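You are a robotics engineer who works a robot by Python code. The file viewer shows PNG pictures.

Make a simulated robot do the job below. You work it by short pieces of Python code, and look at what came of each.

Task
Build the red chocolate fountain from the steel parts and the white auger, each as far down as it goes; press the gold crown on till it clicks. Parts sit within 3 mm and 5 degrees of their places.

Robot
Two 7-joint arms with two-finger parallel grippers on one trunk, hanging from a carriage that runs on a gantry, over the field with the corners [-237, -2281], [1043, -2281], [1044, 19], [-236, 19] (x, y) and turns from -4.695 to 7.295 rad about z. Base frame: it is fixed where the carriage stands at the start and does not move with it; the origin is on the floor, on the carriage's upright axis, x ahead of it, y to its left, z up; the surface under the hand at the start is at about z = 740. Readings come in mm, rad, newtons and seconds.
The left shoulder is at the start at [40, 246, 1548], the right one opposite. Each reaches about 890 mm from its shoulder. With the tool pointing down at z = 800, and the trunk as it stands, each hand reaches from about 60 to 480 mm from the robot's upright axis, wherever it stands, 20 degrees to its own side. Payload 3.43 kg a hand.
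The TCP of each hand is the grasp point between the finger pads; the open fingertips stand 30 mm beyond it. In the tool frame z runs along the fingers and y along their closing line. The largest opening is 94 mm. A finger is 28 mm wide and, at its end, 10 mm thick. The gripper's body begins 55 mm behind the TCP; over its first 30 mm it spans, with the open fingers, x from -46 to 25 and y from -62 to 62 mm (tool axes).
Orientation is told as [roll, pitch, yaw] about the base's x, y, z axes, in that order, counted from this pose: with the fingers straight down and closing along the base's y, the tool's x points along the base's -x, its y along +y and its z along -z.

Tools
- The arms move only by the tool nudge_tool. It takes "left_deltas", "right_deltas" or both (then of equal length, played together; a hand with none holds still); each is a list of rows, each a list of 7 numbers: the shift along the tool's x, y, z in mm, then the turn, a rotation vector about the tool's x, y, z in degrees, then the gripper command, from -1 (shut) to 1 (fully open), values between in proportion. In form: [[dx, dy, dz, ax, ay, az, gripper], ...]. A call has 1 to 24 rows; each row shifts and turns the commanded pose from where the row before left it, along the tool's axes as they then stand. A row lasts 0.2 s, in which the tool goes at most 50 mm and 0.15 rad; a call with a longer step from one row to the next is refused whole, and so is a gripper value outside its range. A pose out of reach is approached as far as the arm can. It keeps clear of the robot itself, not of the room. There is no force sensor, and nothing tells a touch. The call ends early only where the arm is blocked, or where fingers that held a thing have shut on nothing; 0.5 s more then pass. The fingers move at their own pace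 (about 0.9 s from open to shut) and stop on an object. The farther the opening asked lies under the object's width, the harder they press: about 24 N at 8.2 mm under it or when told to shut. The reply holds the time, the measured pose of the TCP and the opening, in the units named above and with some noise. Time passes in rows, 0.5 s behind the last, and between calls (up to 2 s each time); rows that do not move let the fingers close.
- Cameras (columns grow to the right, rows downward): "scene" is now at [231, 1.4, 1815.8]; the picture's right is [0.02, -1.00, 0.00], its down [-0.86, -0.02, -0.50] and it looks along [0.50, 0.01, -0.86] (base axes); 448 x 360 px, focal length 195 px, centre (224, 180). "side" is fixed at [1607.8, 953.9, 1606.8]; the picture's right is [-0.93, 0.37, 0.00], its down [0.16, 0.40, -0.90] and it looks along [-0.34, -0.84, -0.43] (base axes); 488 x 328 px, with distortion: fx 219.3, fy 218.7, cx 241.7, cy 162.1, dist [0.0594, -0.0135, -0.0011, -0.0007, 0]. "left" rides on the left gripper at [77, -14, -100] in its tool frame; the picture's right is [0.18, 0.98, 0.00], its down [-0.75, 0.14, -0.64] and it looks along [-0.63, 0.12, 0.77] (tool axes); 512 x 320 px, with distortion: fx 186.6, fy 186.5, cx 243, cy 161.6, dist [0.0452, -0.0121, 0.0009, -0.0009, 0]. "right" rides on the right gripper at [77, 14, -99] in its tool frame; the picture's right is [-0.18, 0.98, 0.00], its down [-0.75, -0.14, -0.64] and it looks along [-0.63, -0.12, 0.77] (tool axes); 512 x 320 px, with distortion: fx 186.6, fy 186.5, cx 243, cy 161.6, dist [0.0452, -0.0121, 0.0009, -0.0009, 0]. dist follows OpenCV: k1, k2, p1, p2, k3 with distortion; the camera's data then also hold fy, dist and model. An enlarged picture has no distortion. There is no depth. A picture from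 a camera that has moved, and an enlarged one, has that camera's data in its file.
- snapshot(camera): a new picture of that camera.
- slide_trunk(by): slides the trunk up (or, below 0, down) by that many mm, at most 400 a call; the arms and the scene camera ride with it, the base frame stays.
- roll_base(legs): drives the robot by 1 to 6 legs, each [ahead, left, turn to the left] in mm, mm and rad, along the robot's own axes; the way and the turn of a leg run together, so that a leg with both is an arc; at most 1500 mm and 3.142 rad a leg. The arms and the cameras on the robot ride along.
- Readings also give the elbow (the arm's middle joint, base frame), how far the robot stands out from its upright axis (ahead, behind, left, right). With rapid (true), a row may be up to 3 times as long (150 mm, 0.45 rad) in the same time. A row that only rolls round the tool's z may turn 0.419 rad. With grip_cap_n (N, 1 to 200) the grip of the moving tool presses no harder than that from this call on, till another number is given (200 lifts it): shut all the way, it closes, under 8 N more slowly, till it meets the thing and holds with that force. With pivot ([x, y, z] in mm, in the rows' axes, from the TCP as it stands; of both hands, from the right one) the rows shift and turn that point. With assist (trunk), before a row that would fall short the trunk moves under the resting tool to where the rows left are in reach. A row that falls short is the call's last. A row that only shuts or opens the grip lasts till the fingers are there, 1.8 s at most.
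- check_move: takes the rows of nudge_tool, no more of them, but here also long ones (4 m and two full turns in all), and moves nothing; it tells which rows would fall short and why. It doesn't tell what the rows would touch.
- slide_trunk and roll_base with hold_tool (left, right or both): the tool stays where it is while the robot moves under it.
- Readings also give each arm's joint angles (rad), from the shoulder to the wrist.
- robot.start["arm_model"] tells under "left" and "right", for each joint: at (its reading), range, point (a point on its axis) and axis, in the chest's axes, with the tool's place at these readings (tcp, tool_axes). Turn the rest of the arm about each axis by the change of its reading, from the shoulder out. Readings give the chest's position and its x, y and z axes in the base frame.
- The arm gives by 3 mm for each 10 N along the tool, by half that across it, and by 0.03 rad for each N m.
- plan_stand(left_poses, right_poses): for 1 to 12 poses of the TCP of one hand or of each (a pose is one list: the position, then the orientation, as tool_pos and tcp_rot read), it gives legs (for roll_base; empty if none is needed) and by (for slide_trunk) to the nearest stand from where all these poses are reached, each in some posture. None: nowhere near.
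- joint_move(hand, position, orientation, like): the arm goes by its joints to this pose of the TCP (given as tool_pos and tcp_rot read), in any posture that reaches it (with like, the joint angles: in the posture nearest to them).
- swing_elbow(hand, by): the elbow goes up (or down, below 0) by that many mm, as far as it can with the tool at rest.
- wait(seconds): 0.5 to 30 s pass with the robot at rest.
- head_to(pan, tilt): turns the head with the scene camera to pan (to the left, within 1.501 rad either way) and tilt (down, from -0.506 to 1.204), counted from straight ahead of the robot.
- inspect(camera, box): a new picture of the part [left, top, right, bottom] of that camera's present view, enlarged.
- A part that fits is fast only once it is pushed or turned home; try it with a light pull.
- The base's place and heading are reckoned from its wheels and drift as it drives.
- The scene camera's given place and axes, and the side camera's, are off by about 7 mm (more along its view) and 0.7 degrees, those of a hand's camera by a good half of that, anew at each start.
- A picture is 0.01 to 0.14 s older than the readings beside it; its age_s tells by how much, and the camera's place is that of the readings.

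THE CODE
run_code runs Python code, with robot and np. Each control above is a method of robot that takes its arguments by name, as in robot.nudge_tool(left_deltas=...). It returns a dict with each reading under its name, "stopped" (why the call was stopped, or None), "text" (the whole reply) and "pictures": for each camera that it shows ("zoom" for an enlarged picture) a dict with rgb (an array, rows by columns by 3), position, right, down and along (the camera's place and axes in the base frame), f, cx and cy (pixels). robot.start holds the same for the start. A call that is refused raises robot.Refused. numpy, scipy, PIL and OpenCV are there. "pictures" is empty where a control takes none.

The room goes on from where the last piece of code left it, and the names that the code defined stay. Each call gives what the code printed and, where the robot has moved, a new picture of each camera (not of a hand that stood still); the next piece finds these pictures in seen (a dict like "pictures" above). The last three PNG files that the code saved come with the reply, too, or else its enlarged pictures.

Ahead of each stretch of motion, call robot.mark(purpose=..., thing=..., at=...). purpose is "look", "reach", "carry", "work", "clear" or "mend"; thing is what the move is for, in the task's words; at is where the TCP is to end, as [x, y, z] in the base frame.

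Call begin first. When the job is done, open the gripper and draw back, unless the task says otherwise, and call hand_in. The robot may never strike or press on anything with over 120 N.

Request:
begin()

```text
The code runs in /workdir/runs/start0.
time: 0.0
left_tool_pos: [438.8, 147.1, 1035.6]
left_tcp_rot: [0.0, -0.001, 0.0]
left_opening: 93.9
left_joint angles: [0.051, -0.01, -0.248, 1.644, 0.023, -1.696, 0.225]
left_elbow: [85.5, 235.5, 1211.1]
right_tool_pos: [558.4, -316.3, 1105.2]
right_tcp_rot: [0.001, 0.0, 0.001]
right_opening: 93.9
right_joint angles: [0.405, 0.052, 0.122, 1.374, 0.002, -1.782, -0.134]
right_elbow: [201.7, -265.0, 1250.6]
trunk travel left (down, up): [-781.0, 0.0]
robot x, y, heading: [0.7, 0.3, -0.002]
stands out: [604.0, 94.0, 304.0, 378.0]
chest position: [-1.4, -0.3, 1547.2]
chest axes: [[1.0, 0.0, 0.0], [0.0, 1.0, 0.0], [0.0, 0.0, 1.0]]
head pan, tilt: [0.019, 1.044]
at 0 s; pictures: scene, right, left, side
```

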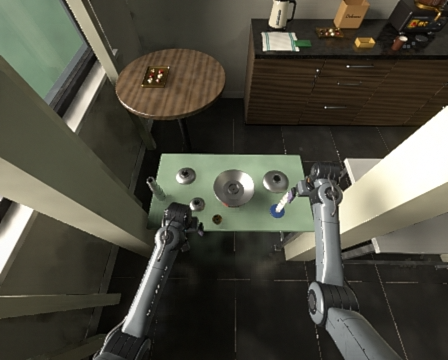

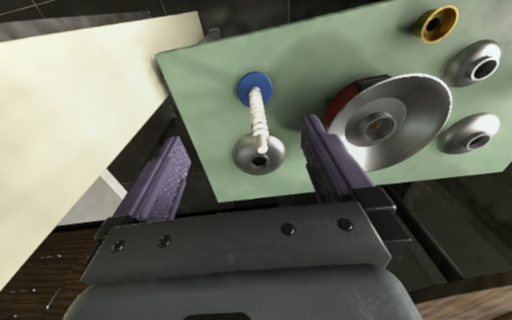

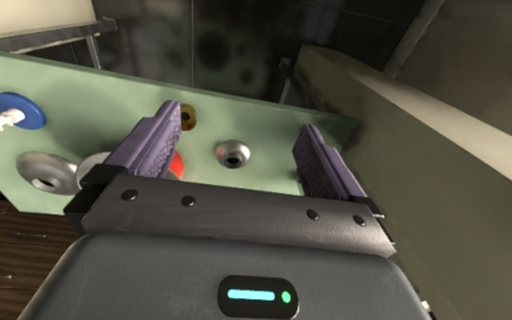

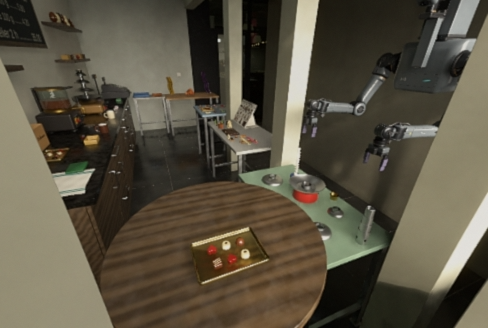

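```python
from PIL import Image
import cv2
print(robot.start.keys())
print(robot.start['arm_model'])
for k,v in robot.start['pictures'].items():
    print(k,{a:(b if a!='rgb' else b.shape) for a,b in v.items()})
Z={}
def zoom(cam,box,name,save=True):
    r=robot.inspect(camera=cam,box=box)
    p=r['pictures']['zoom']; Z[name]=p
    if save: Image.fromarray(p['rgb']).save(name+'.png')
    print(name,{a:(b if a!='rgb' else b.shape) for a,b in p.items()})
    return p
zoom('scene',[135,135,325,245],'s_all')
zoom('side',[235,140,400,270],'d_all')
zoom('right',[220,0,512,200],'r_all')
```

```text
dict_keys(['stopped', 'text', 'time', 'left_tool_pos', 'left_tcp_rot', 'left_opening', 'left_joint angles', 'left_elbow', 'right_tool_pos', 'right_tcp_rot', 'right_opening', 'right_joint angles', 'right_elbow', 'trunk travel left (down, up)', 'robot x, y, heading', 'stands out', 'chest position', 'chest axes', 'head pan, tilt', 'pictures', 'arm_model'])
{'left': {'at': [0.05114, -0.01012, -0.24836, 1.64358, 0.02286, -1.69576, 0.22602], 'range': [[-1.15192, 2.96706], [-0.40143, 2.56563], [-2.56563, 2.56563], [0.03491, 2.51327], [-1.46608, 1.46608], [-2.00713, 2.00713], [-3.00197, 3.00197]], 'point': [[40.0, 173.2, 0.0], [40.0, 246.2, 0.0], [45.2, 245.2, -101.5], [87.6, 235.1, -336.7], [363.6, 165.1, -332.5], [439.2, 147.7, -322.7], [439.1, 147.7, -377.7]], 'axis': [[0.0, -1.0, 0.0], [0.9987, 0.0, 0.0511], [-0.0511, 0.0101, 0.9986], [-0.2459, -0.9693, -0.0028], [-0.1214, 0.0279, 0.9922], [-0.2239, -0.9746, 0.0], [0.0001, 0.0, 1.0]], 'slides': [False, False, False, False, False, False, False], 'tcp': [439.1, 147.7, -512.7], 'tool_axes': [[-1.0, -0.0001, 0.0001], [-0.0001, 1.0, 0.0], [-0.0001, 0.0, -1.0]]}, 'right': {'at': [0.40509, 0.05306, 0.12235, 1.37305, 0.00122, -1.78128, -0.13474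], 'range': [[-1.15192, 2.96706], [-0.40143, 2.56563], [-2.56563, 2.56563], [0.03491, 2.51327], [-1.46608, 1.46608], [-2.00713, 2.00713], [-3.00197, 3.00197]], 'point': [[40.0, -173.2, 0.0], [40.0, -246.2, 0.0], [80.0, -251.6, -93.3], [201.8, -268.0, -298.5], [482.6, -305.6, -269.9], [558.3, -315.9, -253.6], [558.3, -315.9, -308.6]], 'axis': [[0.0, -1.0, 0.0], [-0.9191, 0.0, -0.3941], [0.3935, -0.053, -0.9178], [-0.133, -0.9911, 0.0002], [0.2072, -0.028, -0.9779], [-0.1342, -0.991, 0.0], [0.0002, 0.0, -1.0]], 'slides': [False, False, False, False, False, False, False], 'tcp': [558.4, -315.9, -443.6], 'tool_axes': [[-1.0, -0.0001, -0.0002], [-0.0001, 1.0, 0.0], [0.0002, 0.0, -1.0]]}}
scene {'position': array([2.3100e+02, 1.4000e+00, 1.8158e+03]), 'right': array([ 0.0195, -0.9998,  0.    ]), 'down': array([-0.8639, -0.0168, -0.5035]), 'along': array([ 0.5034,  0.0098, -0.864 ]), 'f': 195.4, 'cx': 224.0, 'cy': 180.0, 'age_s': 0.037, 'rgb': (360, 448, 3)}
right {'position': array([ 479.7, -301.5, 1203.8]), 'right': array([ 1.836e-01,  9.830e-01, -8.000e-04]), 'down': array([ 0.7539, -0.1404,  0.6419]), 'along': array([ 0.6309, -0.1185, -0.7668]), 'f': 186.6, 'cx': 243.0, 'cy': 161.6, 'fy': 186.5, 'dist': array([ 0.0452, -0.0121,  0.0009, -0.0009,  0.    ]), 'model': 'radial', 'age_s': 0.045, 'rgb': (320, 512, 3)}
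left {'position': array([ 362.8,  132.6, 1133.8]), 'right': array([-1.833e-01,  9.831e-01,  2.000e-04]), 'down': array([0.7545, 0.1405, 0.641 ]), 'along': array([ 0.6301,  0.1177, -0.7675]), 'f': 186.6, 'cx': 243.0, 'cy': 161.6, 'fy': 186.5, 'dist': array([ 0.0452, -0.0121,  0.0009, -0.0009,  0.    ]), 'model': 'radial', 'age_s': 0.044, 'rgb': (320, 512, 3)}
side {'position': array([1607.8,  953.9, 1606.8]), 'right': array([-0.9282,  0.3722,  0.    ]), 'down': array([ 0.1606,  0.4006, -0.9021]), 'along': array([-0.3357, -0.8372, -0.4316]), 'f': 219.3, 'cx': 241.7, 'cy': 162.1, 'fy': 218.7, 'dist': array([ 0.0594, -0.0135, -0.0011, -0.0007,  0.    ]), 'model': 'radial', 'age_s': 0.07, 'rgb': (328, 488, 3)}
s_all {'position': array([2.3100e+02, 1.4000e+00, 1.8158e+03]), 'right': array([ 0.0195, -0.9998,  0.    ]), 'down': array([-0.8639, -0.0168, -0.5035]), 'along': array([ 0.5034,  0.0098, -0.864 ]), 'f': 460.7, 'cx': 209.9, 'cy': 156.4, 'age_s': 0.037, 'rgb': (360, 448, 3)}
d_all {'position': array([1607.8,  953.9, 1606.8]), 'right': array([-0.9282,  0.3722,  0.    ]), 'down': array([ 0.1606,  0.4006, -0.9021]), 'along': array([-0.3357, -0.8372, -0.4316]), 'f': 556.5, 'cx': 56.4, 'cy': 56.0, 'age_s': 0.07, 'rgb': (327, 488, 3)}
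r_all {'position': array([ 479.7, -301.5, 1203.8]), 'right': array([ 1.836e-01,  9.830e-01, -8.000e-04]), 'down': array([ 0.7539, -0.1404,  0.6419]), 'along': array([ 0.6309, -0.1185, -0.7668]), 'f': 304.3, 'cx': 80.9, 'cy': 257.4, 'age_s': 0.045, 'rgb': (320, 512, 3)}
at 0 s; pictures: s_all.png, d_all.png, r_all.png
```

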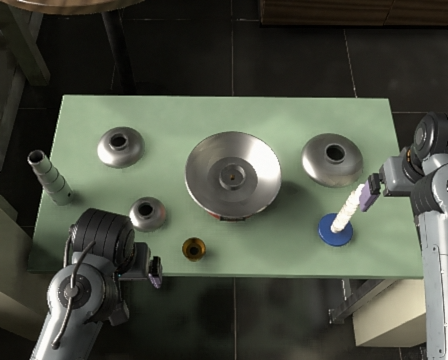

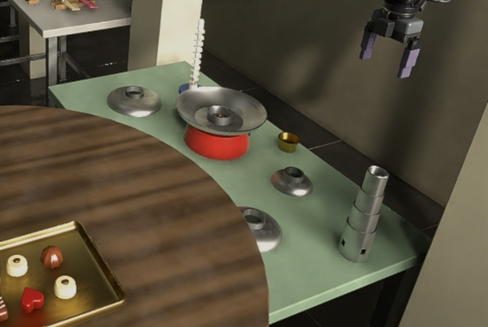

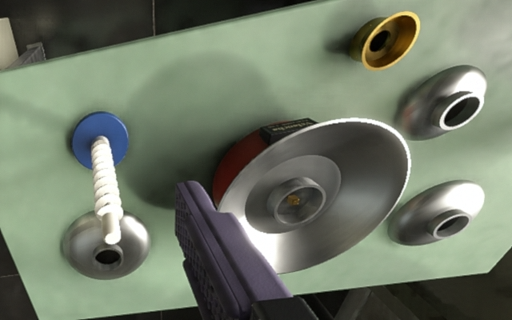

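```python
def zoom(cam,box,name,save=True,up=2):
    r=robot.inspect(camera=cam,box=box)
    p=r['pictures']['zoom']; Z[name]=p
    if save:
        im=Image.fromarray(p['rgb']); im=im.resize((im.width*up,im.height*up),Image.BICUBIC); im.save(name+'.png')
    print(name,p['f'],p['cx'],p['cy'],p['rgb'].shape)
    return p
zoom('side',[330,198,411,252],'d_tube')
zoom('side',[268,158,349,212],'d_base')
zoom('side',[255,140,336,194],'d_aug')
```

```text
d_tube 1339.3 -524.2 -214.6 (327, 488, 3)
d_base 1329.3 -156.9 24.8 (327, 488, 3)
d_aug 1327.3 -78.9 133.7 (327, 488, 3)
at 0 s; pictures: d_tube.png, d_base.png, d_aug.png
```

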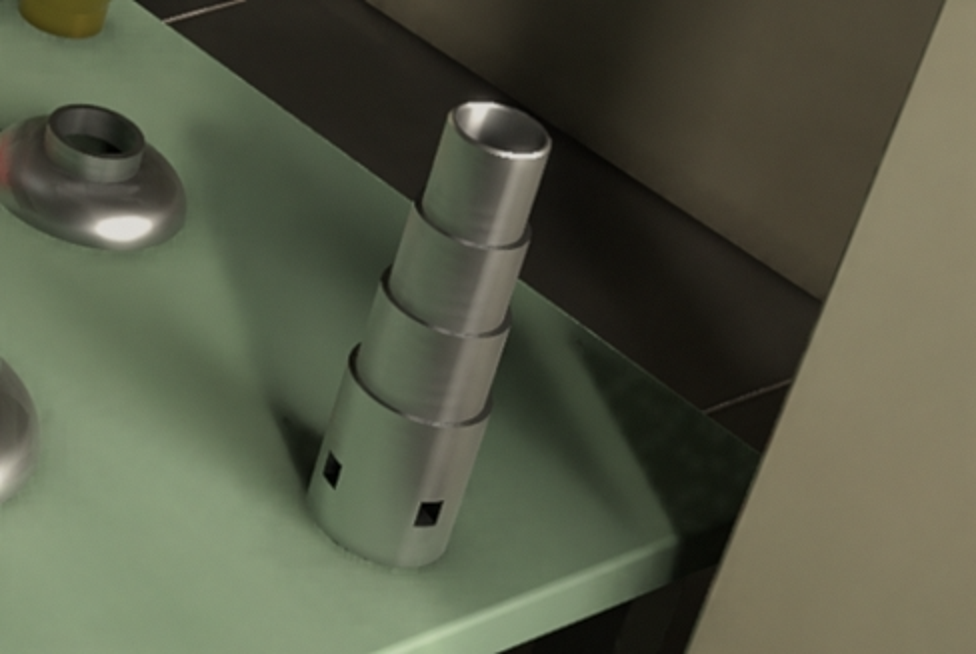

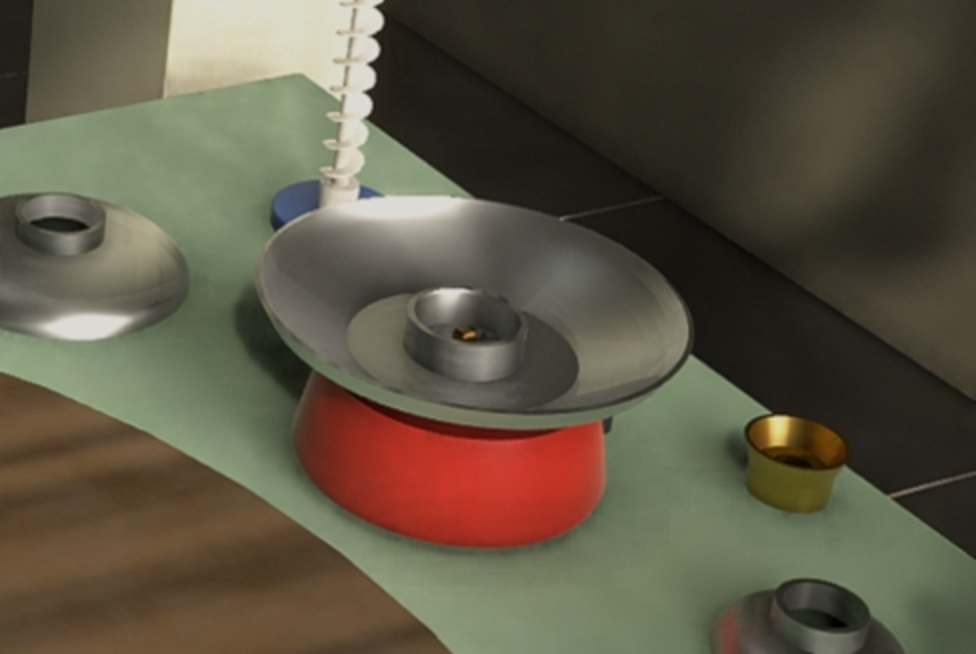

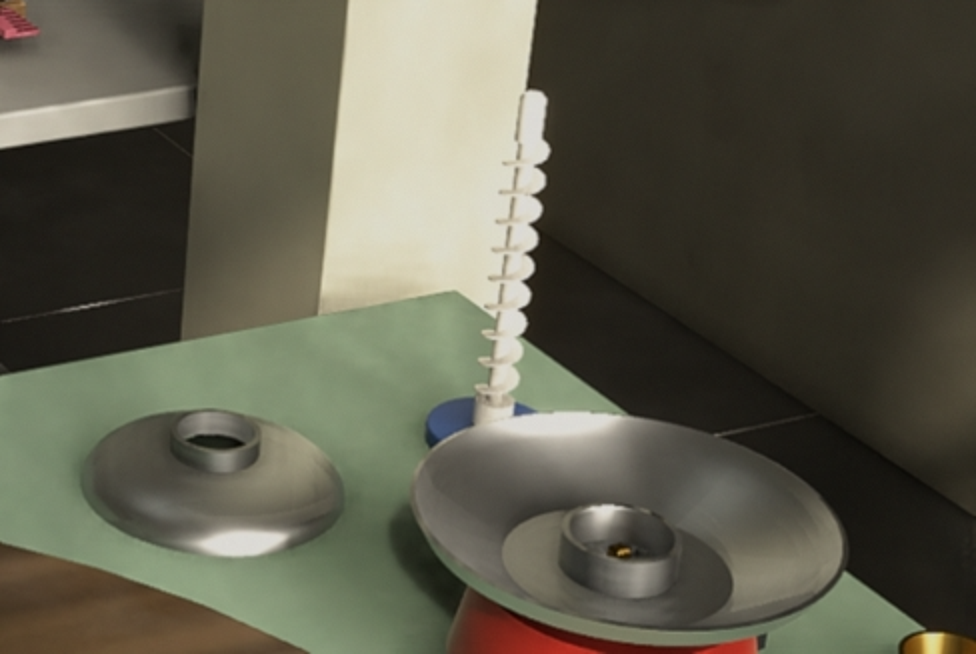

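```python
zoom('scene',[138,160,213,220],'s_left')
zoom('scene',[196,165,271,225],'s_base')
zoom('scene',[245,163,320,223],'s_right')
```

```text
s_left 1167.2 513.7 120.3 (360, 448, 3)
s_base 1167.2 167.3 90.4 (360, 448, 3)
s_right 1167.2 -125.4 102.3 (360, 448, 3)
at 0 s; pictures: s_left.png, s_base.png, s_right.png
```

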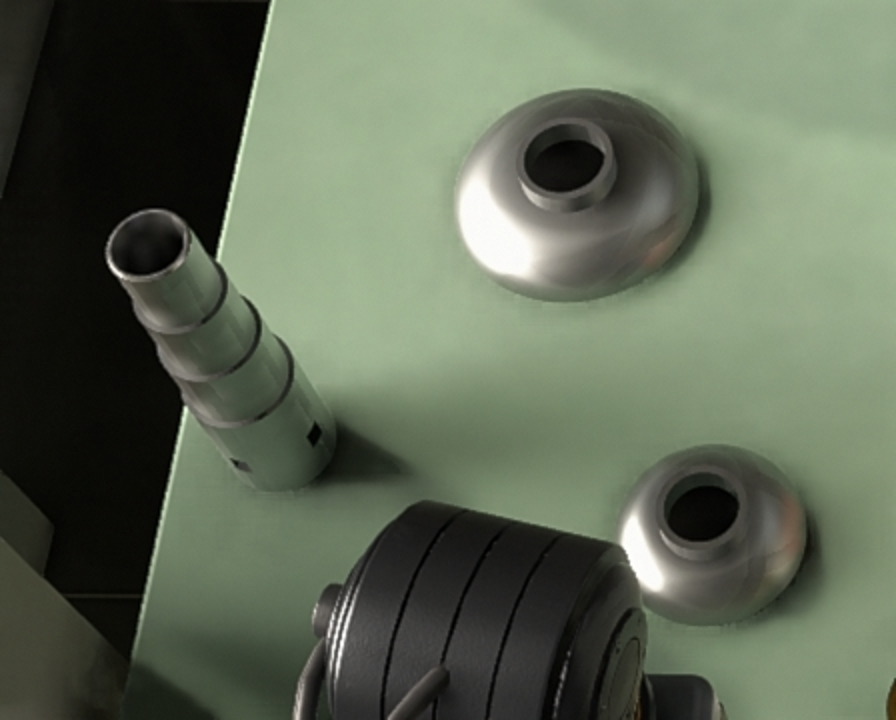

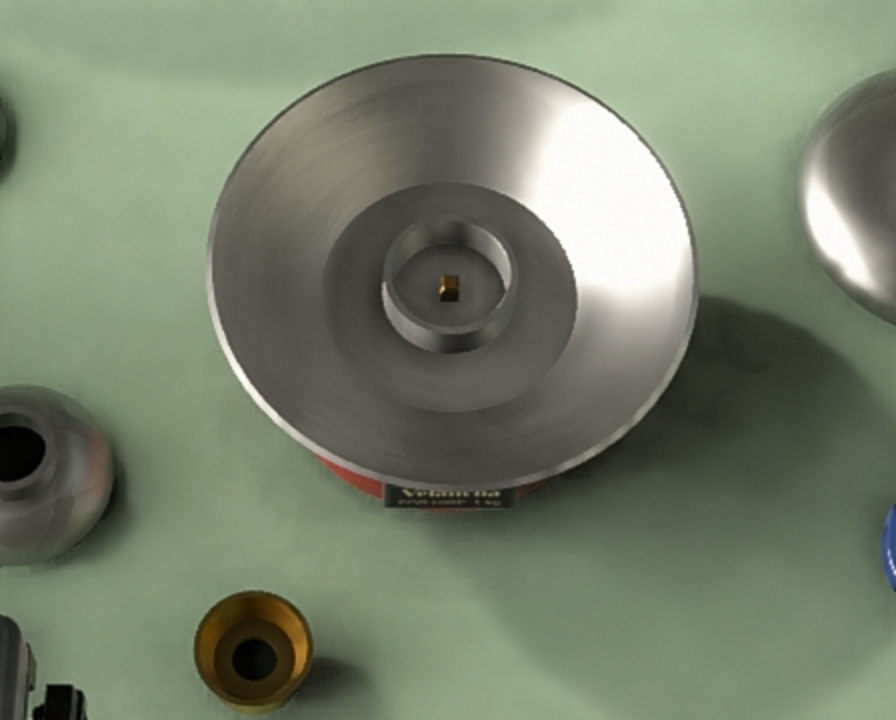

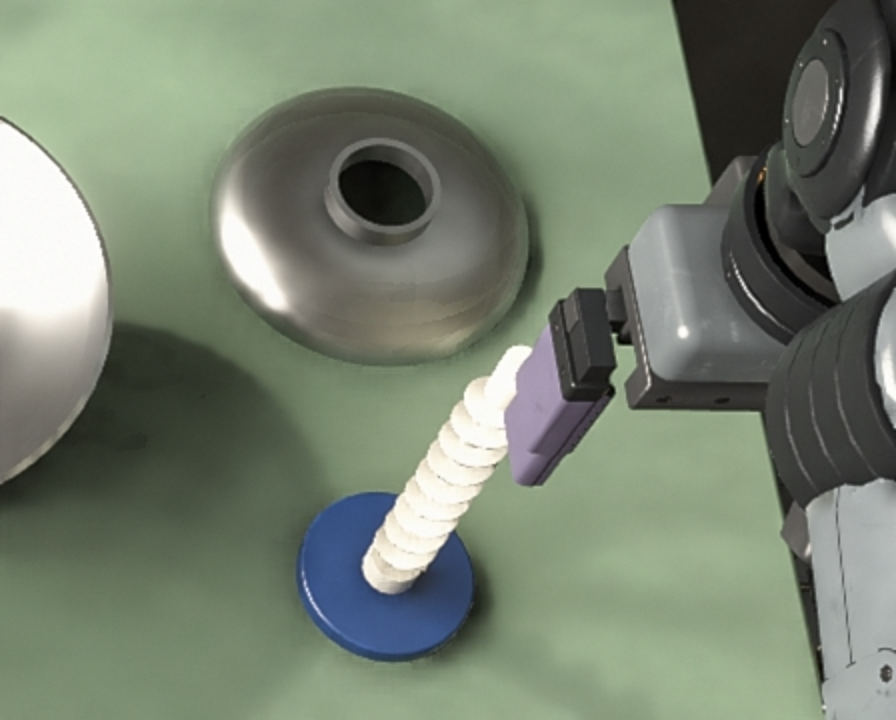

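```python
zoom('right',[335,98,421,152],'r_sock')
zoom('right',[180,62,340,180],'r_aug')
zoom('right',[395,0,481,54],'r_crown')
```

```text
r_sock 1117.6 -535.2 376.8 (320, 512, 3)
r_aug 509.9 210.2 269.6 (320, 512, 3)
r_crown 1140.6 -895.9 955.3 (320, 512, 3)
at 0 s; pictures: r_sock.png, r_aug.png, r_crown.png
```

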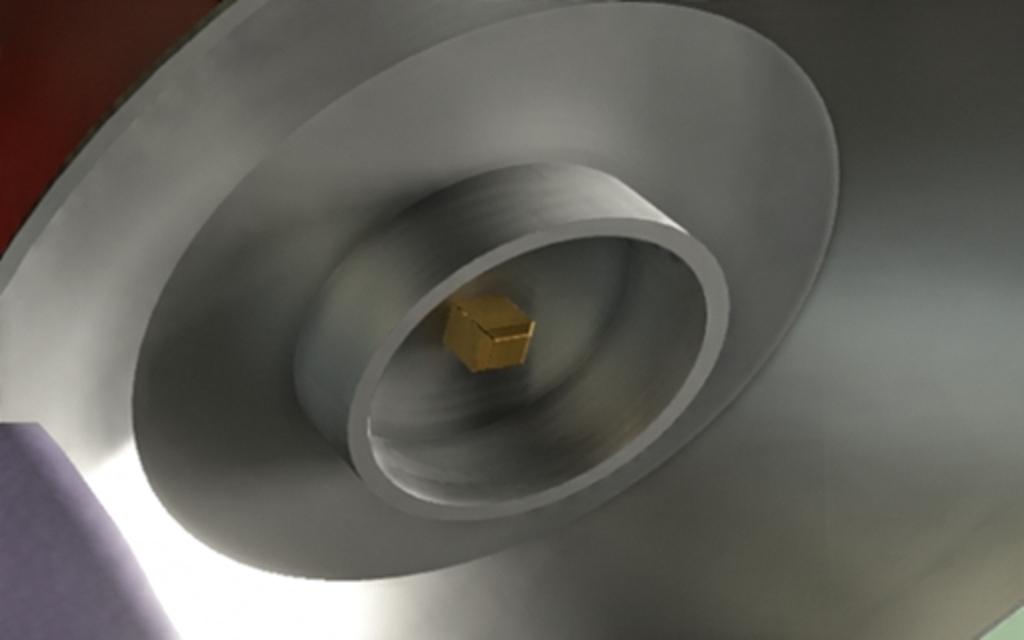

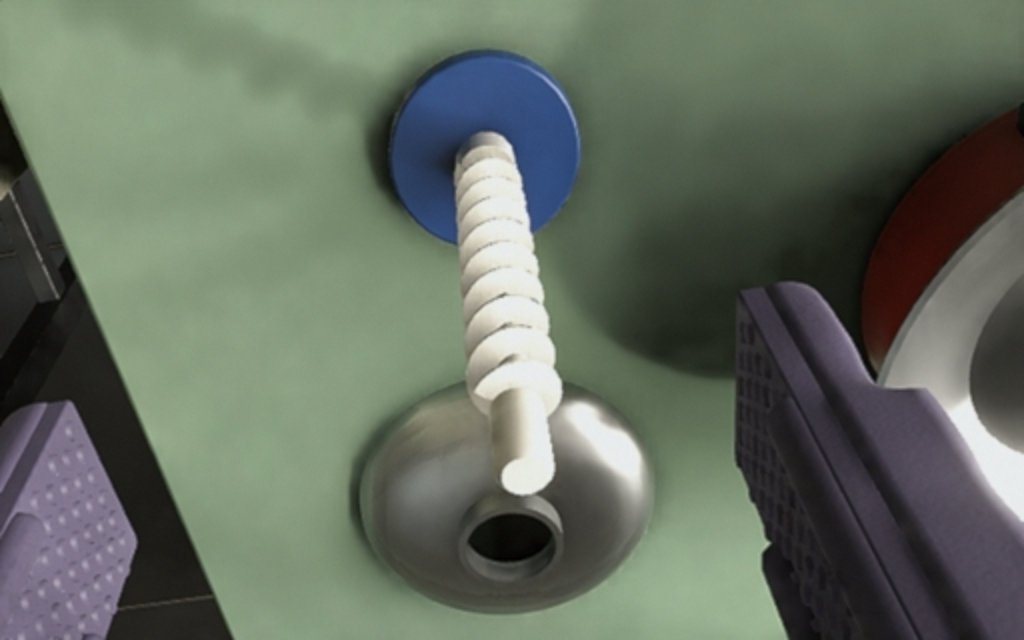

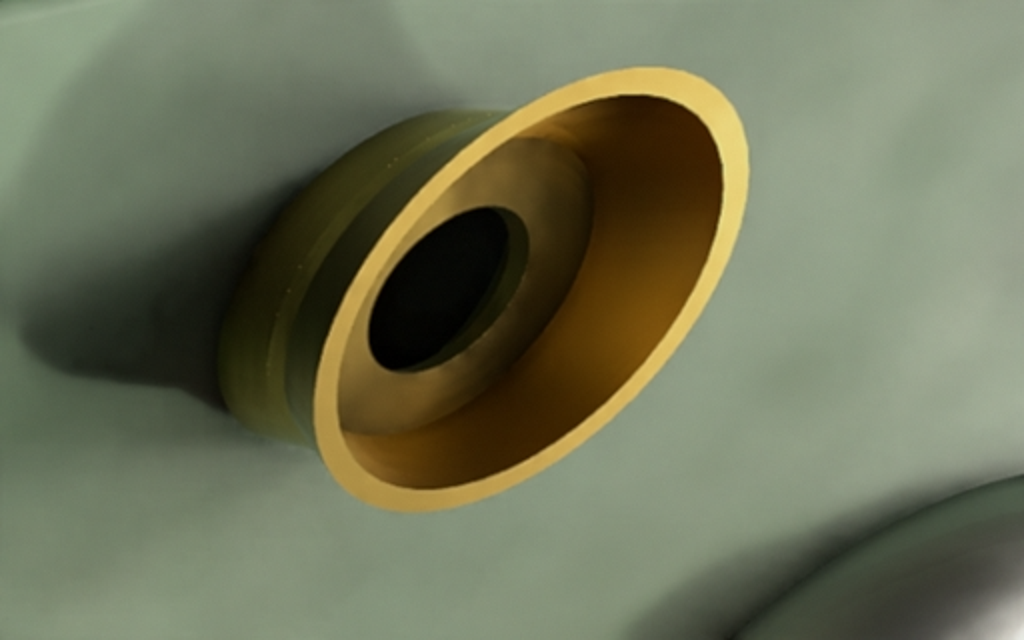

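```python
zoom('right',[212,62,298,116],'r_augfoot')
zoom('right',[215,126,301,180],'r_augtop')
zoom('left',[165,95,285,175],'l_small')
```

```text
r_augfoot 1115.7 184.5 590.7 (320, 512, 3)
r_augtop 1105.7 167.6 210.8 (320, 512, 3)
l_small 749.3 326.9 266.1 (320, 512, 3)
at 0 s; pictures: r_augfoot.png, r_augtop.png, l_small.png
```

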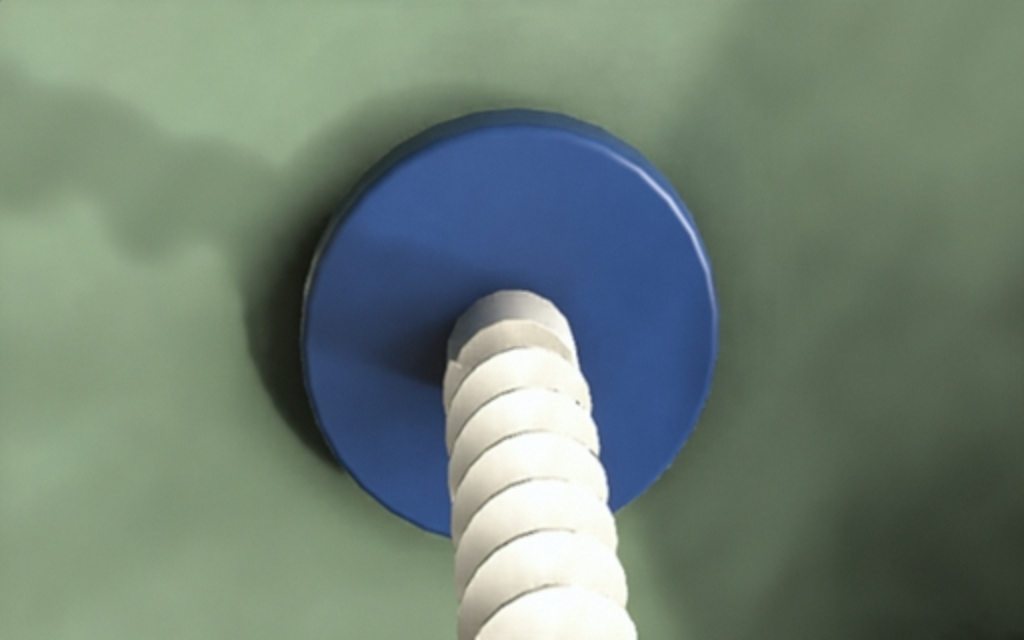

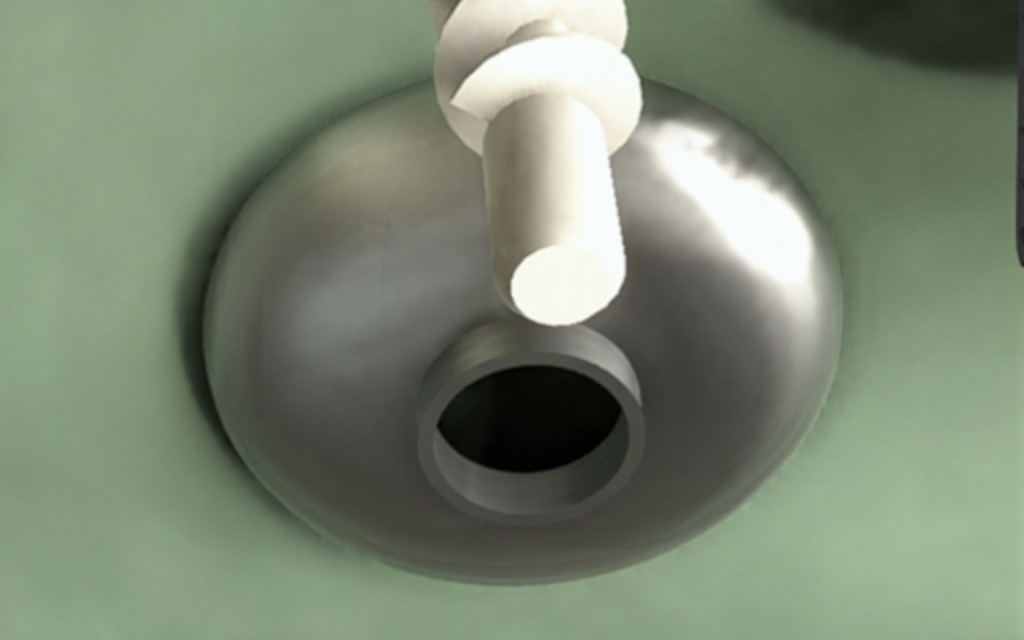

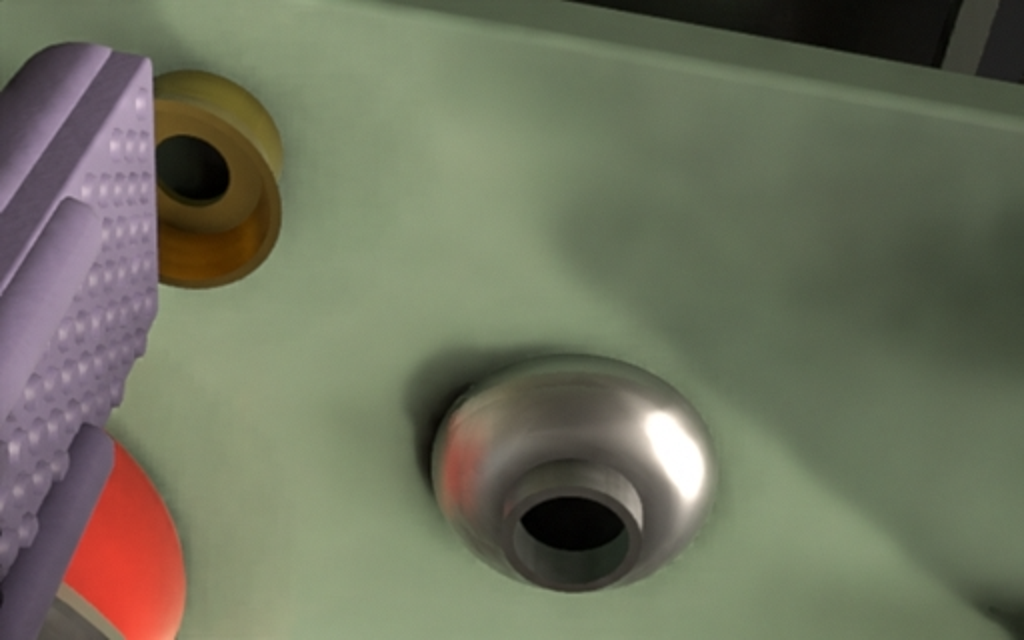

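```python
from scipy.optimize import least_squares
from scipy.spatial.transform import Rotation as Rot
np.set_printoptions(precision=2,suppress=True,linewidth=160)
def ray(p,uv,up=2):
    u,v=uv[0]/up,uv[1]/up
    d=p['along']+p['right']*(u-p['cx'])/p['f']+p['down']*(v-p['cy'])/p['f']
    return np.array(p['position']),d/np.linalg.norm(d)
def tri(obs):
    A=np.zeros((3,3));b=np.zeros(3);R=[]
    for n,uv in obs:
        o,d=ray(Z[n],uv);M=np.eye(3)-np.outer(d,d);A+=M;b+=M@o;R.append((o,M))
    x=np.linalg.solve(A,b)
    return x,[round(float(np.linalg.norm(M@(x-o))),1) for o,M in R]
def onz(n,uv,z):
    o,d=ray(Z[n],uv);return o+d*(z-o[2])/d[2]
print('sock',tri([('s_base',(451,276)),('d_base',(466,315)),('r_sock',(538,368))]))
print('crown',tri([('s_base',(254,647)),('d_base',(797,442)),('r_crown',(531,290))]))
print('large',tri([('s_right',(384,185)),('d_aug',(215,430)),('r_augtop',(531,437))]))
print('small',tri([('s_left',(702,507)),('d_tube',(96,131)),('l_small',(573,537))]))
print('tube',tri([('s_left',(149,245)),('d_tube',(501,129))]))
print('aug',tri([('r_augtop',(560,285)),('d_aug',(534,93))]))
zoom('side',[290,196,371,250],'d_med')
zoom('right',[426,105,512,159],'r_med')
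zoom('right',[426,36,512,90],'r_small')
```

```text
sock (array([743.92, -46.97, 844.12]), [4.2, 3.2, 4.3])
crown (array([582.12,  42.86, 778.63]), [4.5, 1.4, 4.6])
large (array([ 843.16, -316.62,  788.5 ]), [6.6, 4.2, 6.7])
small (array([675.45, 163.75, 776.6 ]), [8.8, 3.9, 9.9])
tube (array([723.6 , 386.26, 953.82]), [0.3, 0.3])
aug (array([ 639.05, -305.55,  993.35]), [2.2, 2.2])
d_med 1333.3 -287.6 -203.4 (327, 488, 3)
r_med 1138.7 -1077.5 336.1 (320, 512, 3)
r_small 1137.0 -1075.9 742.1 (320, 512, 3)
at 0 s; pictures: d_med.png, r_med.png, r_small.png
```

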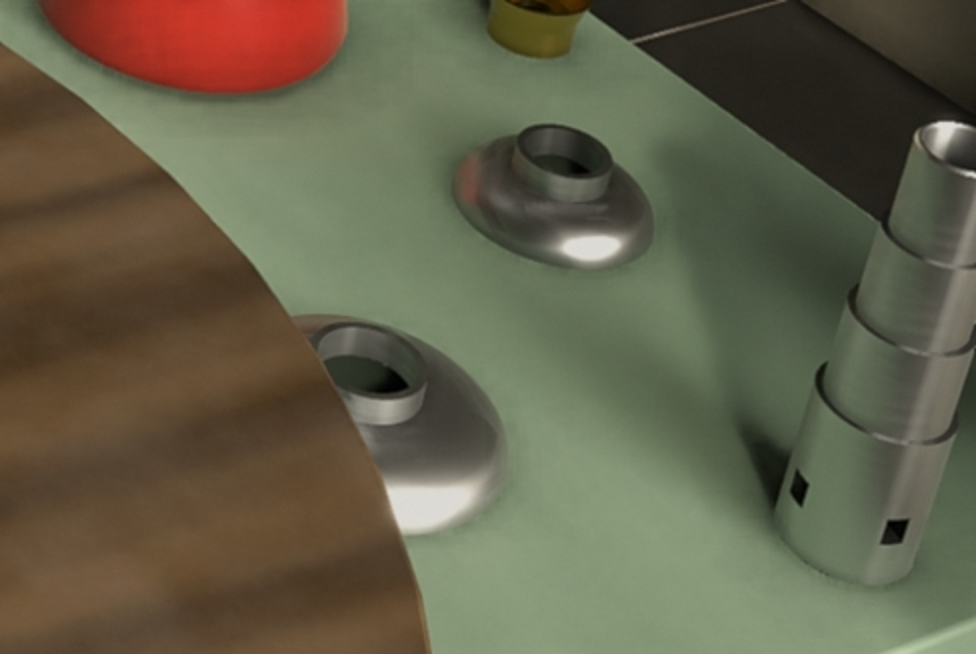

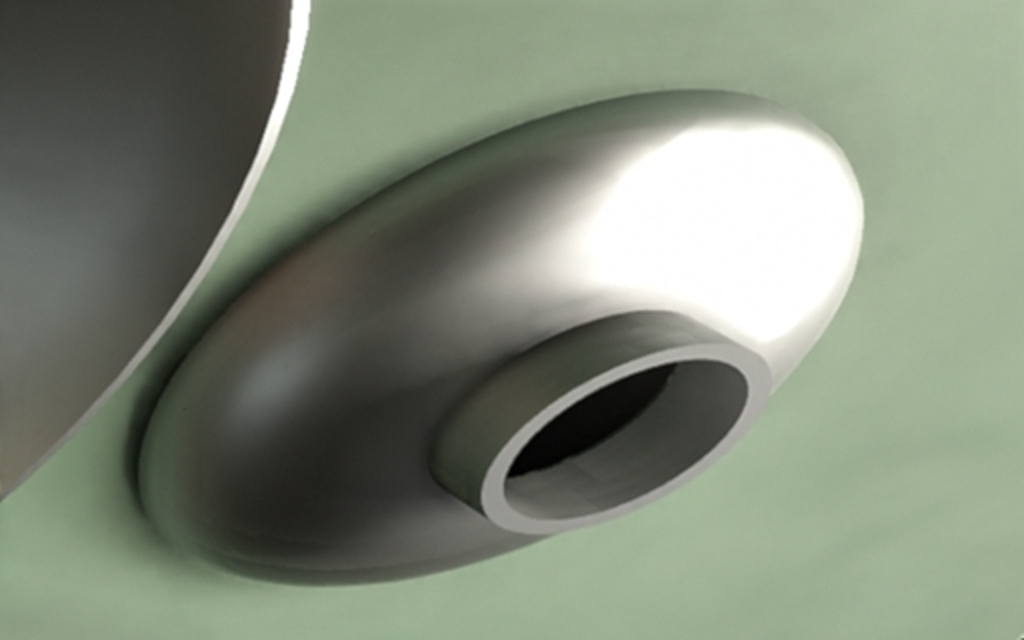

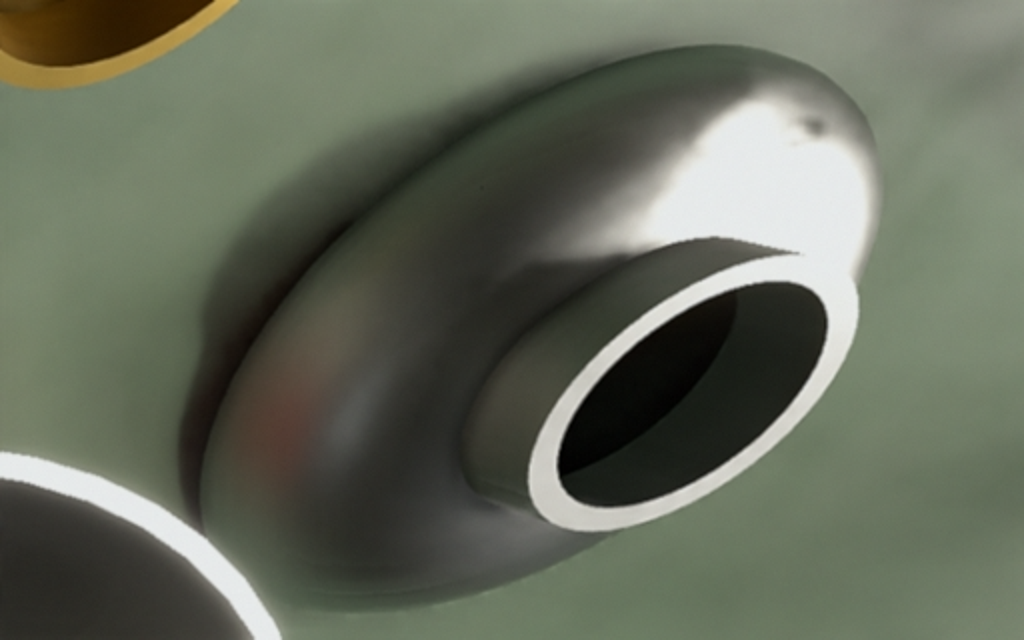

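```python
zoom('side',[345,115,435,175],'d_lhand')
zoom('side',[285,90,366,144],'d_rhand')
zoom('side',[270,0,488,200],'d_robot')
for i in range(3):
    r=robot.snapshot(camera='right'); print({k:v for k,v in r.items() if k not in('pictures',)}, r['pictures']['right']['position'],r['pictures']['right']['along']*100)
```

```text
d_lhand 1210.4 -553.0 256.3 (327, 488, 3)
d_rhand 1333.3 -258.3 435.4 (327, 488, 3)
d_robot 366.9 79.0 263.9 (327, 488, 3)
{'stopped': None, 'text': 'taken', 'taken': ''} [ 479.7 -301.5 1203.8] [ 63.09 -11.85 -76.68]
{'stopped': None, 'text': 'taken', 'taken': ''} [ 479.7 -301.5 1203.8] [ 63.09 -11.85 -76.68]
{'stopped': None, 'text': 'taken', 'taken': ''} [ 479.7 -301.5 1203.8] [ 63.09 -11.85 -76.68]
at 0 s; pictures: d_lhand.png, d_rhand.png, d_robot.png
```

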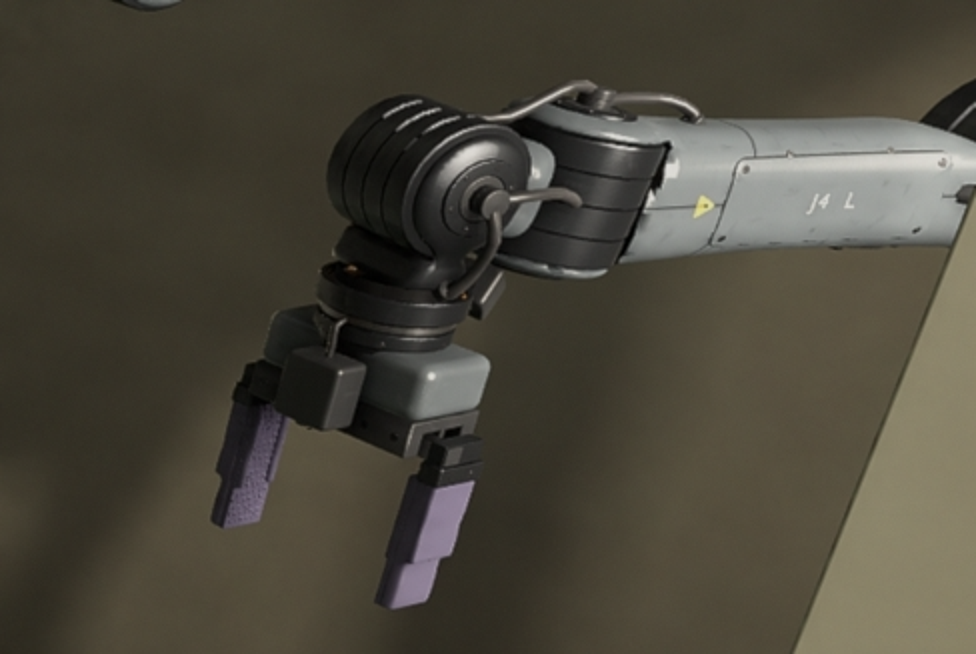

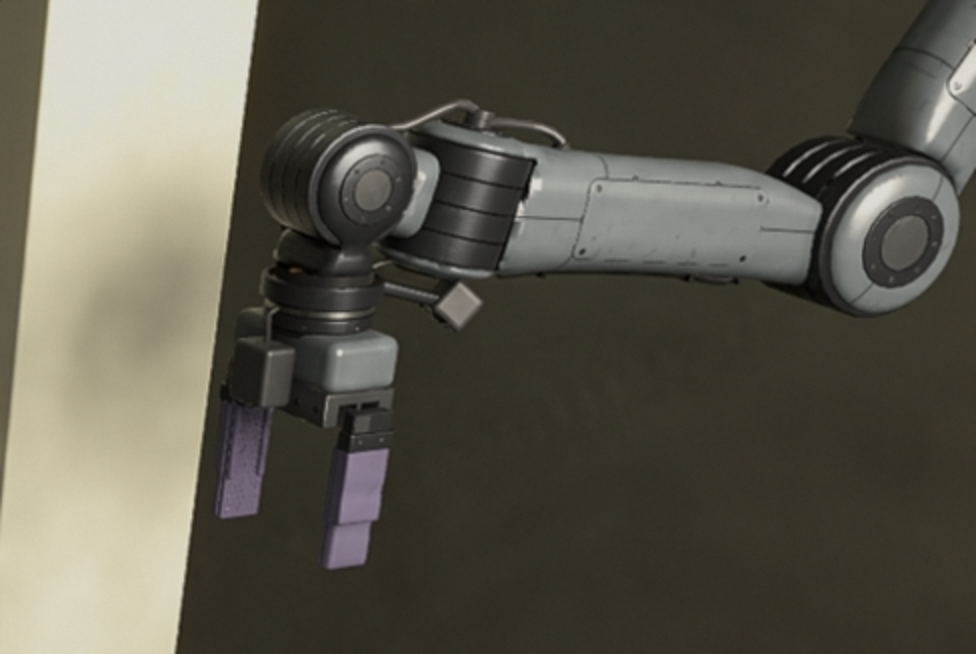

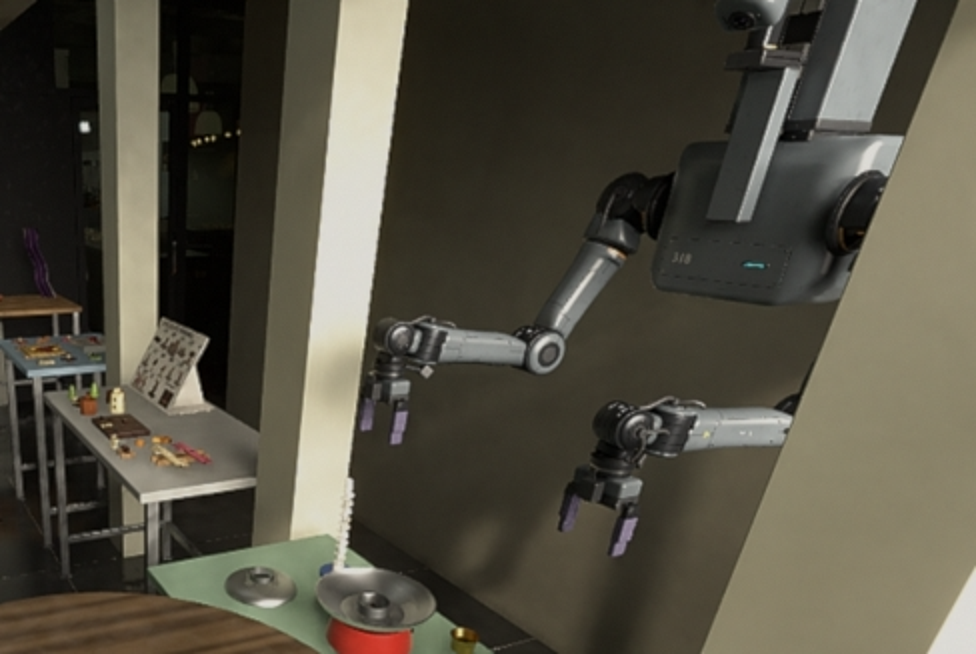

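```python
from scipy.ndimage import map_coordinates, gaussian_filter
for n,p in Z.items():
    p['cam']={'s':'scene','d':'side','r':'right','l':'left'}[n[0]]; p['shot']=0
SHOT=[0]
def zoom(cam,box,name,save=True,up=2):
    r=robot.inspect(camera=cam,box=[int(round(b)) for b in box])
    p=r['pictures']['zoom']; p['cam']=cam; p['shot']=SHOT[0]; Z[name]=p
    if save: Image.fromarray(big(name)).save(name+'.png')
    return p
def big(name):
    p=Z[name]
    if 'big' not in p: p['big']=cv2.resize(p['rgb'],None,fx=2,fy=2,interpolation=cv2.INTER_CUBIC)
    return p['big']
CAL={c:np.zeros(6) for c in('scene','side','left','right')}
SH={}
def campose(p,cal=None,sh=None):
    cal=CAL if cal is None else cal; sh=SH if sh is None else sh
    if 'R0' not in p:
        U,_,Vt=np.linalg.svd(np.c_[p['right'],p['down'],p['along']]); p['R0']=U@Vt
    R=p['R0']; c=cal[p['cam']]+sh.get((p['cam'],p['shot']),0)
    return np.array(p['position'])+R@c[:3], R@Rot.from_rotvec(c[3:]*1e-3).as_matrix()
def proj(p,X,pose=None):
    o,R=pose or campose(p); q=(np.atleast_2d(X)-o)@R
    return 2*np.c_[p['cx']+p['f']*q[:,0]/q[:,2],p['cy']+p['f']*q[:,1]/q[:,2]]
def rays(p,uv,pose=None):
    o,R=pose or campose(p); uv=np.atleast_2d(uv)/2
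    d=np.c_[(uv[:,0]-p['cx'])/p['f'],(uv[:,1]-p['cy'])/p['f'],np.ones(len(uv))]@R.T
    return o,d
def ray(p,uv):
    o,d=rays(p,uv);return o,d[0]/np.linalg.norm(d[0])
def circ(c,n=120,a0=0,a1=360):
    t=np.radians(np.linspace(a0,a1,n,endpoint=False))
    return np.c_[c[0]+c[3]*np.cos(t),c[1]+c[3]*np.sin(t),np.full(n,c[2])]
def cres(p,uv,c,pose=None):
    pose=pose or campose(p)
    def g(uv):
        o,d=rays(p,uv,pose);X=o+d*((c[2]-o[2])/d[:,2])[:,None]
        return np.hypot(X[:,0]-c[0],X[:,1]-c[1])-c[3]
    g0=g(uv);gx=g(uv+[.05,0])-g0;gy=g(uv+[0,.05])-g0
    return g0/(np.hypot(gx,gy)/.05)
def edges_at(name,P,N,w,thr=2.0):
    p=Z[name]
    if 'sm' not in p: p['sm']=gaussian_filter(big(name).astype(float),(1,1,0))
    im=p['sm'];H,W=im.shape[:2]
    s=np.arange(-w-1,w+1.01,.25);out=[]
    for q,n in zip(P,N):
        S=q+s[:,None]*n
        if S.min()<2 or S[:,0].max()>W-3 or S[:,1].max()>H-3: continue
        v=np.stack([map_coordinates(im[:,:,k],[S[:,1]-.5,S[:,0]-.5],order=1) for k in range(3)],1)
        g=np.linalg.norm(v[8:]-v[:-8],axis=1)/2; i=g.argmax()
        if g[i]<thr or i==0 or i==len(g)-1: continue
        out.append(q+s[4+i]*n)
    return np.array(out).reshape(-1,2)
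def efit(name,z,bbox=None,pts=None,c0=None,arcs=((0,360),),w=4,fixr=None,thr=2.0):
    p=Z[name]
    if c0 is None:
        m=np.mean(pts,0) if bbox is None else [(bbox[0]+bbox[2])/2,(bbox[1]+bbox[3])/2]
        X=onz(name,m,z); e=onz(name,pts[0] if bbox is None else [bbox[0],m[1]],z)
        def f(x):
            c=[x[0],x[1],z,fixr or x[2]]
            if bbox is None: return cres(p,np.array(pts,float),c)
            P=proj(p,circ(c,360));return np.r_[P.min(0),P.max(0)]-bbox
        x=least_squares(f,[X[0],X[1],np.linalg.norm(X-e)]).x; c=np.array([x[0],x[1],z,fixr or x[2]])
    else: c=np.array(c0,float)
    for ww in (w,min(w,3),2.5):
        P=np.vstack([proj(p,circ(c,max(4,int((b-a)/4)),a,b)) for a,b in arcs]);P2=np.vstack([proj(p,circ(c,max(4,int((b-a)/4)),a+.1,b+.1)) for a,b in arcs])
        T=P2-P;T/=np.linalg.norm(T,axis=1)[:,None]
        E=edges_at(name,P,np.c_[T[:,1],-T[:,0]],ww,thr)
        x=least_squares(lambda x:cres(p,E,[x[0],x[1],z,fixr or x[2]]),c[[0,1,3]],loss='cauchy',f_scale=.7).x
        c=np.array([x[0],x[1],z,fixr or x[2]])
    r=cres(p,E,c);E=E[abs(r)<1.3]
    return c,E,float(np.std(r[abs(r)<1.3]))
OBS={}
def obs(cid,name,z,**k):
    c,E,s=efit(name,z,**k);OBS[(cid,name)]=(c,E);print(cid,name,c,len(E),round(s,2));return c
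def show(names,out,crop=True,extra=None):
    tiles=[]
    for name in names:
        im=big(name).copy();A=[]
        for (cid,n),(c,E) in OBS.items():
            if n==name:
                A.append(E)
                for e in E: cv2.circle(im,(int((e[0]-.5)*16),int((e[1]-.5)*16)),16,(255,0,0),-1,cv2.LINE_AA,4)
        if crop and A:
            A=np.vstack(A);lo=np.maximum(A.min(0)-20,0).astype(int);hi=(A.max(0)+20).astype(int);im=im[lo[1]:hi[1],lo[0]:hi[0]]
        s=400/max(im.shape[:2]);im=cv2.resize(im,None,fx=s,fy=s,interpolation=cv2.INTER_AREA if s<1 else cv2.INTER_CUBIC)
        t=np.zeros((402,402,3),np.uint8);t[:im.shape[0],:im.shape[1]]=im;tiles.append(t)
    while len(tiles)%3: tiles.append(np.zeros((402,402,3),np.uint8))
    Image.fromarray(np.vstack([np.hstack(tiles[i:i+3]) for i in range(0,len(tiles),3)])).save(out+'.png')
obs('sock_o','r_sock',844,bbox=[347,218,730,520]);obs('sock_i','r_sock',844,bbox=[368,236,707,505])
obs('sock_i','s_base',844,bbox=[391,219,512,327],w=3)
obs('sock_i','d_base',844,bbox=[413,288,522,340],w=3)
obs('floor','r_sock',822,bbox=[133,2,839,580]);obs('floor','s_base',822,bbox=[325,182,577,411]);
obs('floor','d_aug',822,pts=[(502,552),(520,520),(550,510),(710,548),(734,595),(715,620),(530,592)])
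obs('bowl','s_base',860,bbox=[206,54,699,488]);obs('bowl','d_base',860,bbox=[257,196,693,415])
obs('crown_o','r_crown',778,bbox=[314,67,749,513]);obs('crown_i','r_crown',778,bbox=[338,95,723,490])
obs('crown_o','s_base',778,bbox=[194,591,313,708]);obs('crown_o','d_base',778,bbox=[744,414,850,471])
obs('crown_o','l_small',778,pts=[(160,98),(220,116),(265,160),(281,215),(250,273),(190,289)])
obs('L_i','r_augtop',788,bbox=[433,364,630,510]);obs('L_o','r_augtop',788,bbox=[417,351,646,523])
obs('L_i','s_right',788,bbox=[338,145,433,226],w=3);obs('L_o','s_right',788,bbox=[330,138,441,233],w=3);obs('L_o','d_aug',788,bbox=[171,409,260,452],w=3)
obs('M_i','r_med',783,bbox=[503,359,749,520]);obs('M_o','r_med',783,bbox=[481,344,772,534])
obs('M_i','s_left',783,bbox=[524,124,607,193],w=3);obs('M_i','d_med',783,bbox=[316,327,420,395],w=3)
obs('S_i','r_small',777,bbox=[557,281,828,507]);obs('S_o','r_small',777,bbox=[528,254,859,531])
obs('S_i','s_left',777,bbox=[665,473,740,543],w=3);obs('S_i','d_med',777,bbox=[519,127,608,176],w=3)
obs('S_i','l_small',777,bbox=[513,496,629,580]);obs('S_o','l_small',777,bbox=[501,486,641,589])
obs('T_top','s_left',954,bbox=[106,209,192,282],w=3);obs('T_top','d_tube',954,bbox=[451,101,551,158],w=3)
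show(['r_sock','s_base','d_base','d_aug','r_crown','l_small','r_augtop','s_right','r_med'],'o1')
show(['s_left','d_med','r_small','d_tube'],'o2')
```

```text
sock_o r_sock [740.88 -50.4  844.    31.8 ] 82 0.45
sock_i r_sock [740.9  -50.47 844.    28.28] 88 0.4
sock_i s_base [748.13 -43.5  844.    28.31] 73 0.51
sock_i d_base [741.74 -51.65 844.    28.53] 64 0.5
floor r_sock [740.97 -50.23 822.    61.59] 83 0.61
floor s_base [748.26 -43.4  822.    61.51] 77 0.48
floor d_aug [741.76 -52.2  822.    61.95] 72 0.57
bowl s_base [745.42 -43.19 860.   114.86] 75 0.62
bowl d_base [746.49 -45.87 860.   115.41] 74 0.5
crown_o r_crown [579.29  40.03 778.    27.84] 90 0.48
crown_i r_crown [579.31  40.04 778.    24.73] 90 0.31
crown_o s_base [585.81  45.67 778.    27.61] 88 0.34
crown_o d_base [581.6   39.47 778.    26.36] 75 0.42
crown_o l_small [566.24  43.94 778.    27.17] 59 0.45
L_i r_augtop [ 837.12 -319.35  788.     24.19] 86 0.25
L_o r_augtop [ 837.06 -319.3   788.     28.13] 84 0.36
L_i s_right [ 847.79 -312.61  788.     24.12] 90 0.33
L_o s_right [ 847.71 -312.45  788.     28.4 ] 83 0.38
L_o d_aug [ 839.84 -324.43  788.     28.46] 54 0.51
M_i r_med [873.26 251.98 783.    21.35] 90 0.25
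M_o r_med [873.2  251.87 783.    25.4 ] 86 0.5
M_i s_left [878.11 256.11 783.    21.06] 83 0.43
M_i d_med [871.16 249.88 783.    21.37] 69 0.4
S_i r_small [678.44 166.07 777.    18.4 ] 90 0.2
S_o r_small [678.39 166.04 777.    22.56] 82 0.37
S_i s_left [684.29 167.71 777.    18.11] 90 0.28
S_i d_med [672.97 158.86 777.    22.24] 90 0.3
S_i l_small [664.14 162.72 777.    17.96] 86 0.37
S_o l_small [664.04 162.75 777.    21.88] 82 0.43
T_top s_left [723.35 386.12 954.    18.01] 74 0.49
T_top d_tube [723.41 386.66 954.    17.31] 51 0.48
at 0 s; pictures: o1.png, o2.png
```

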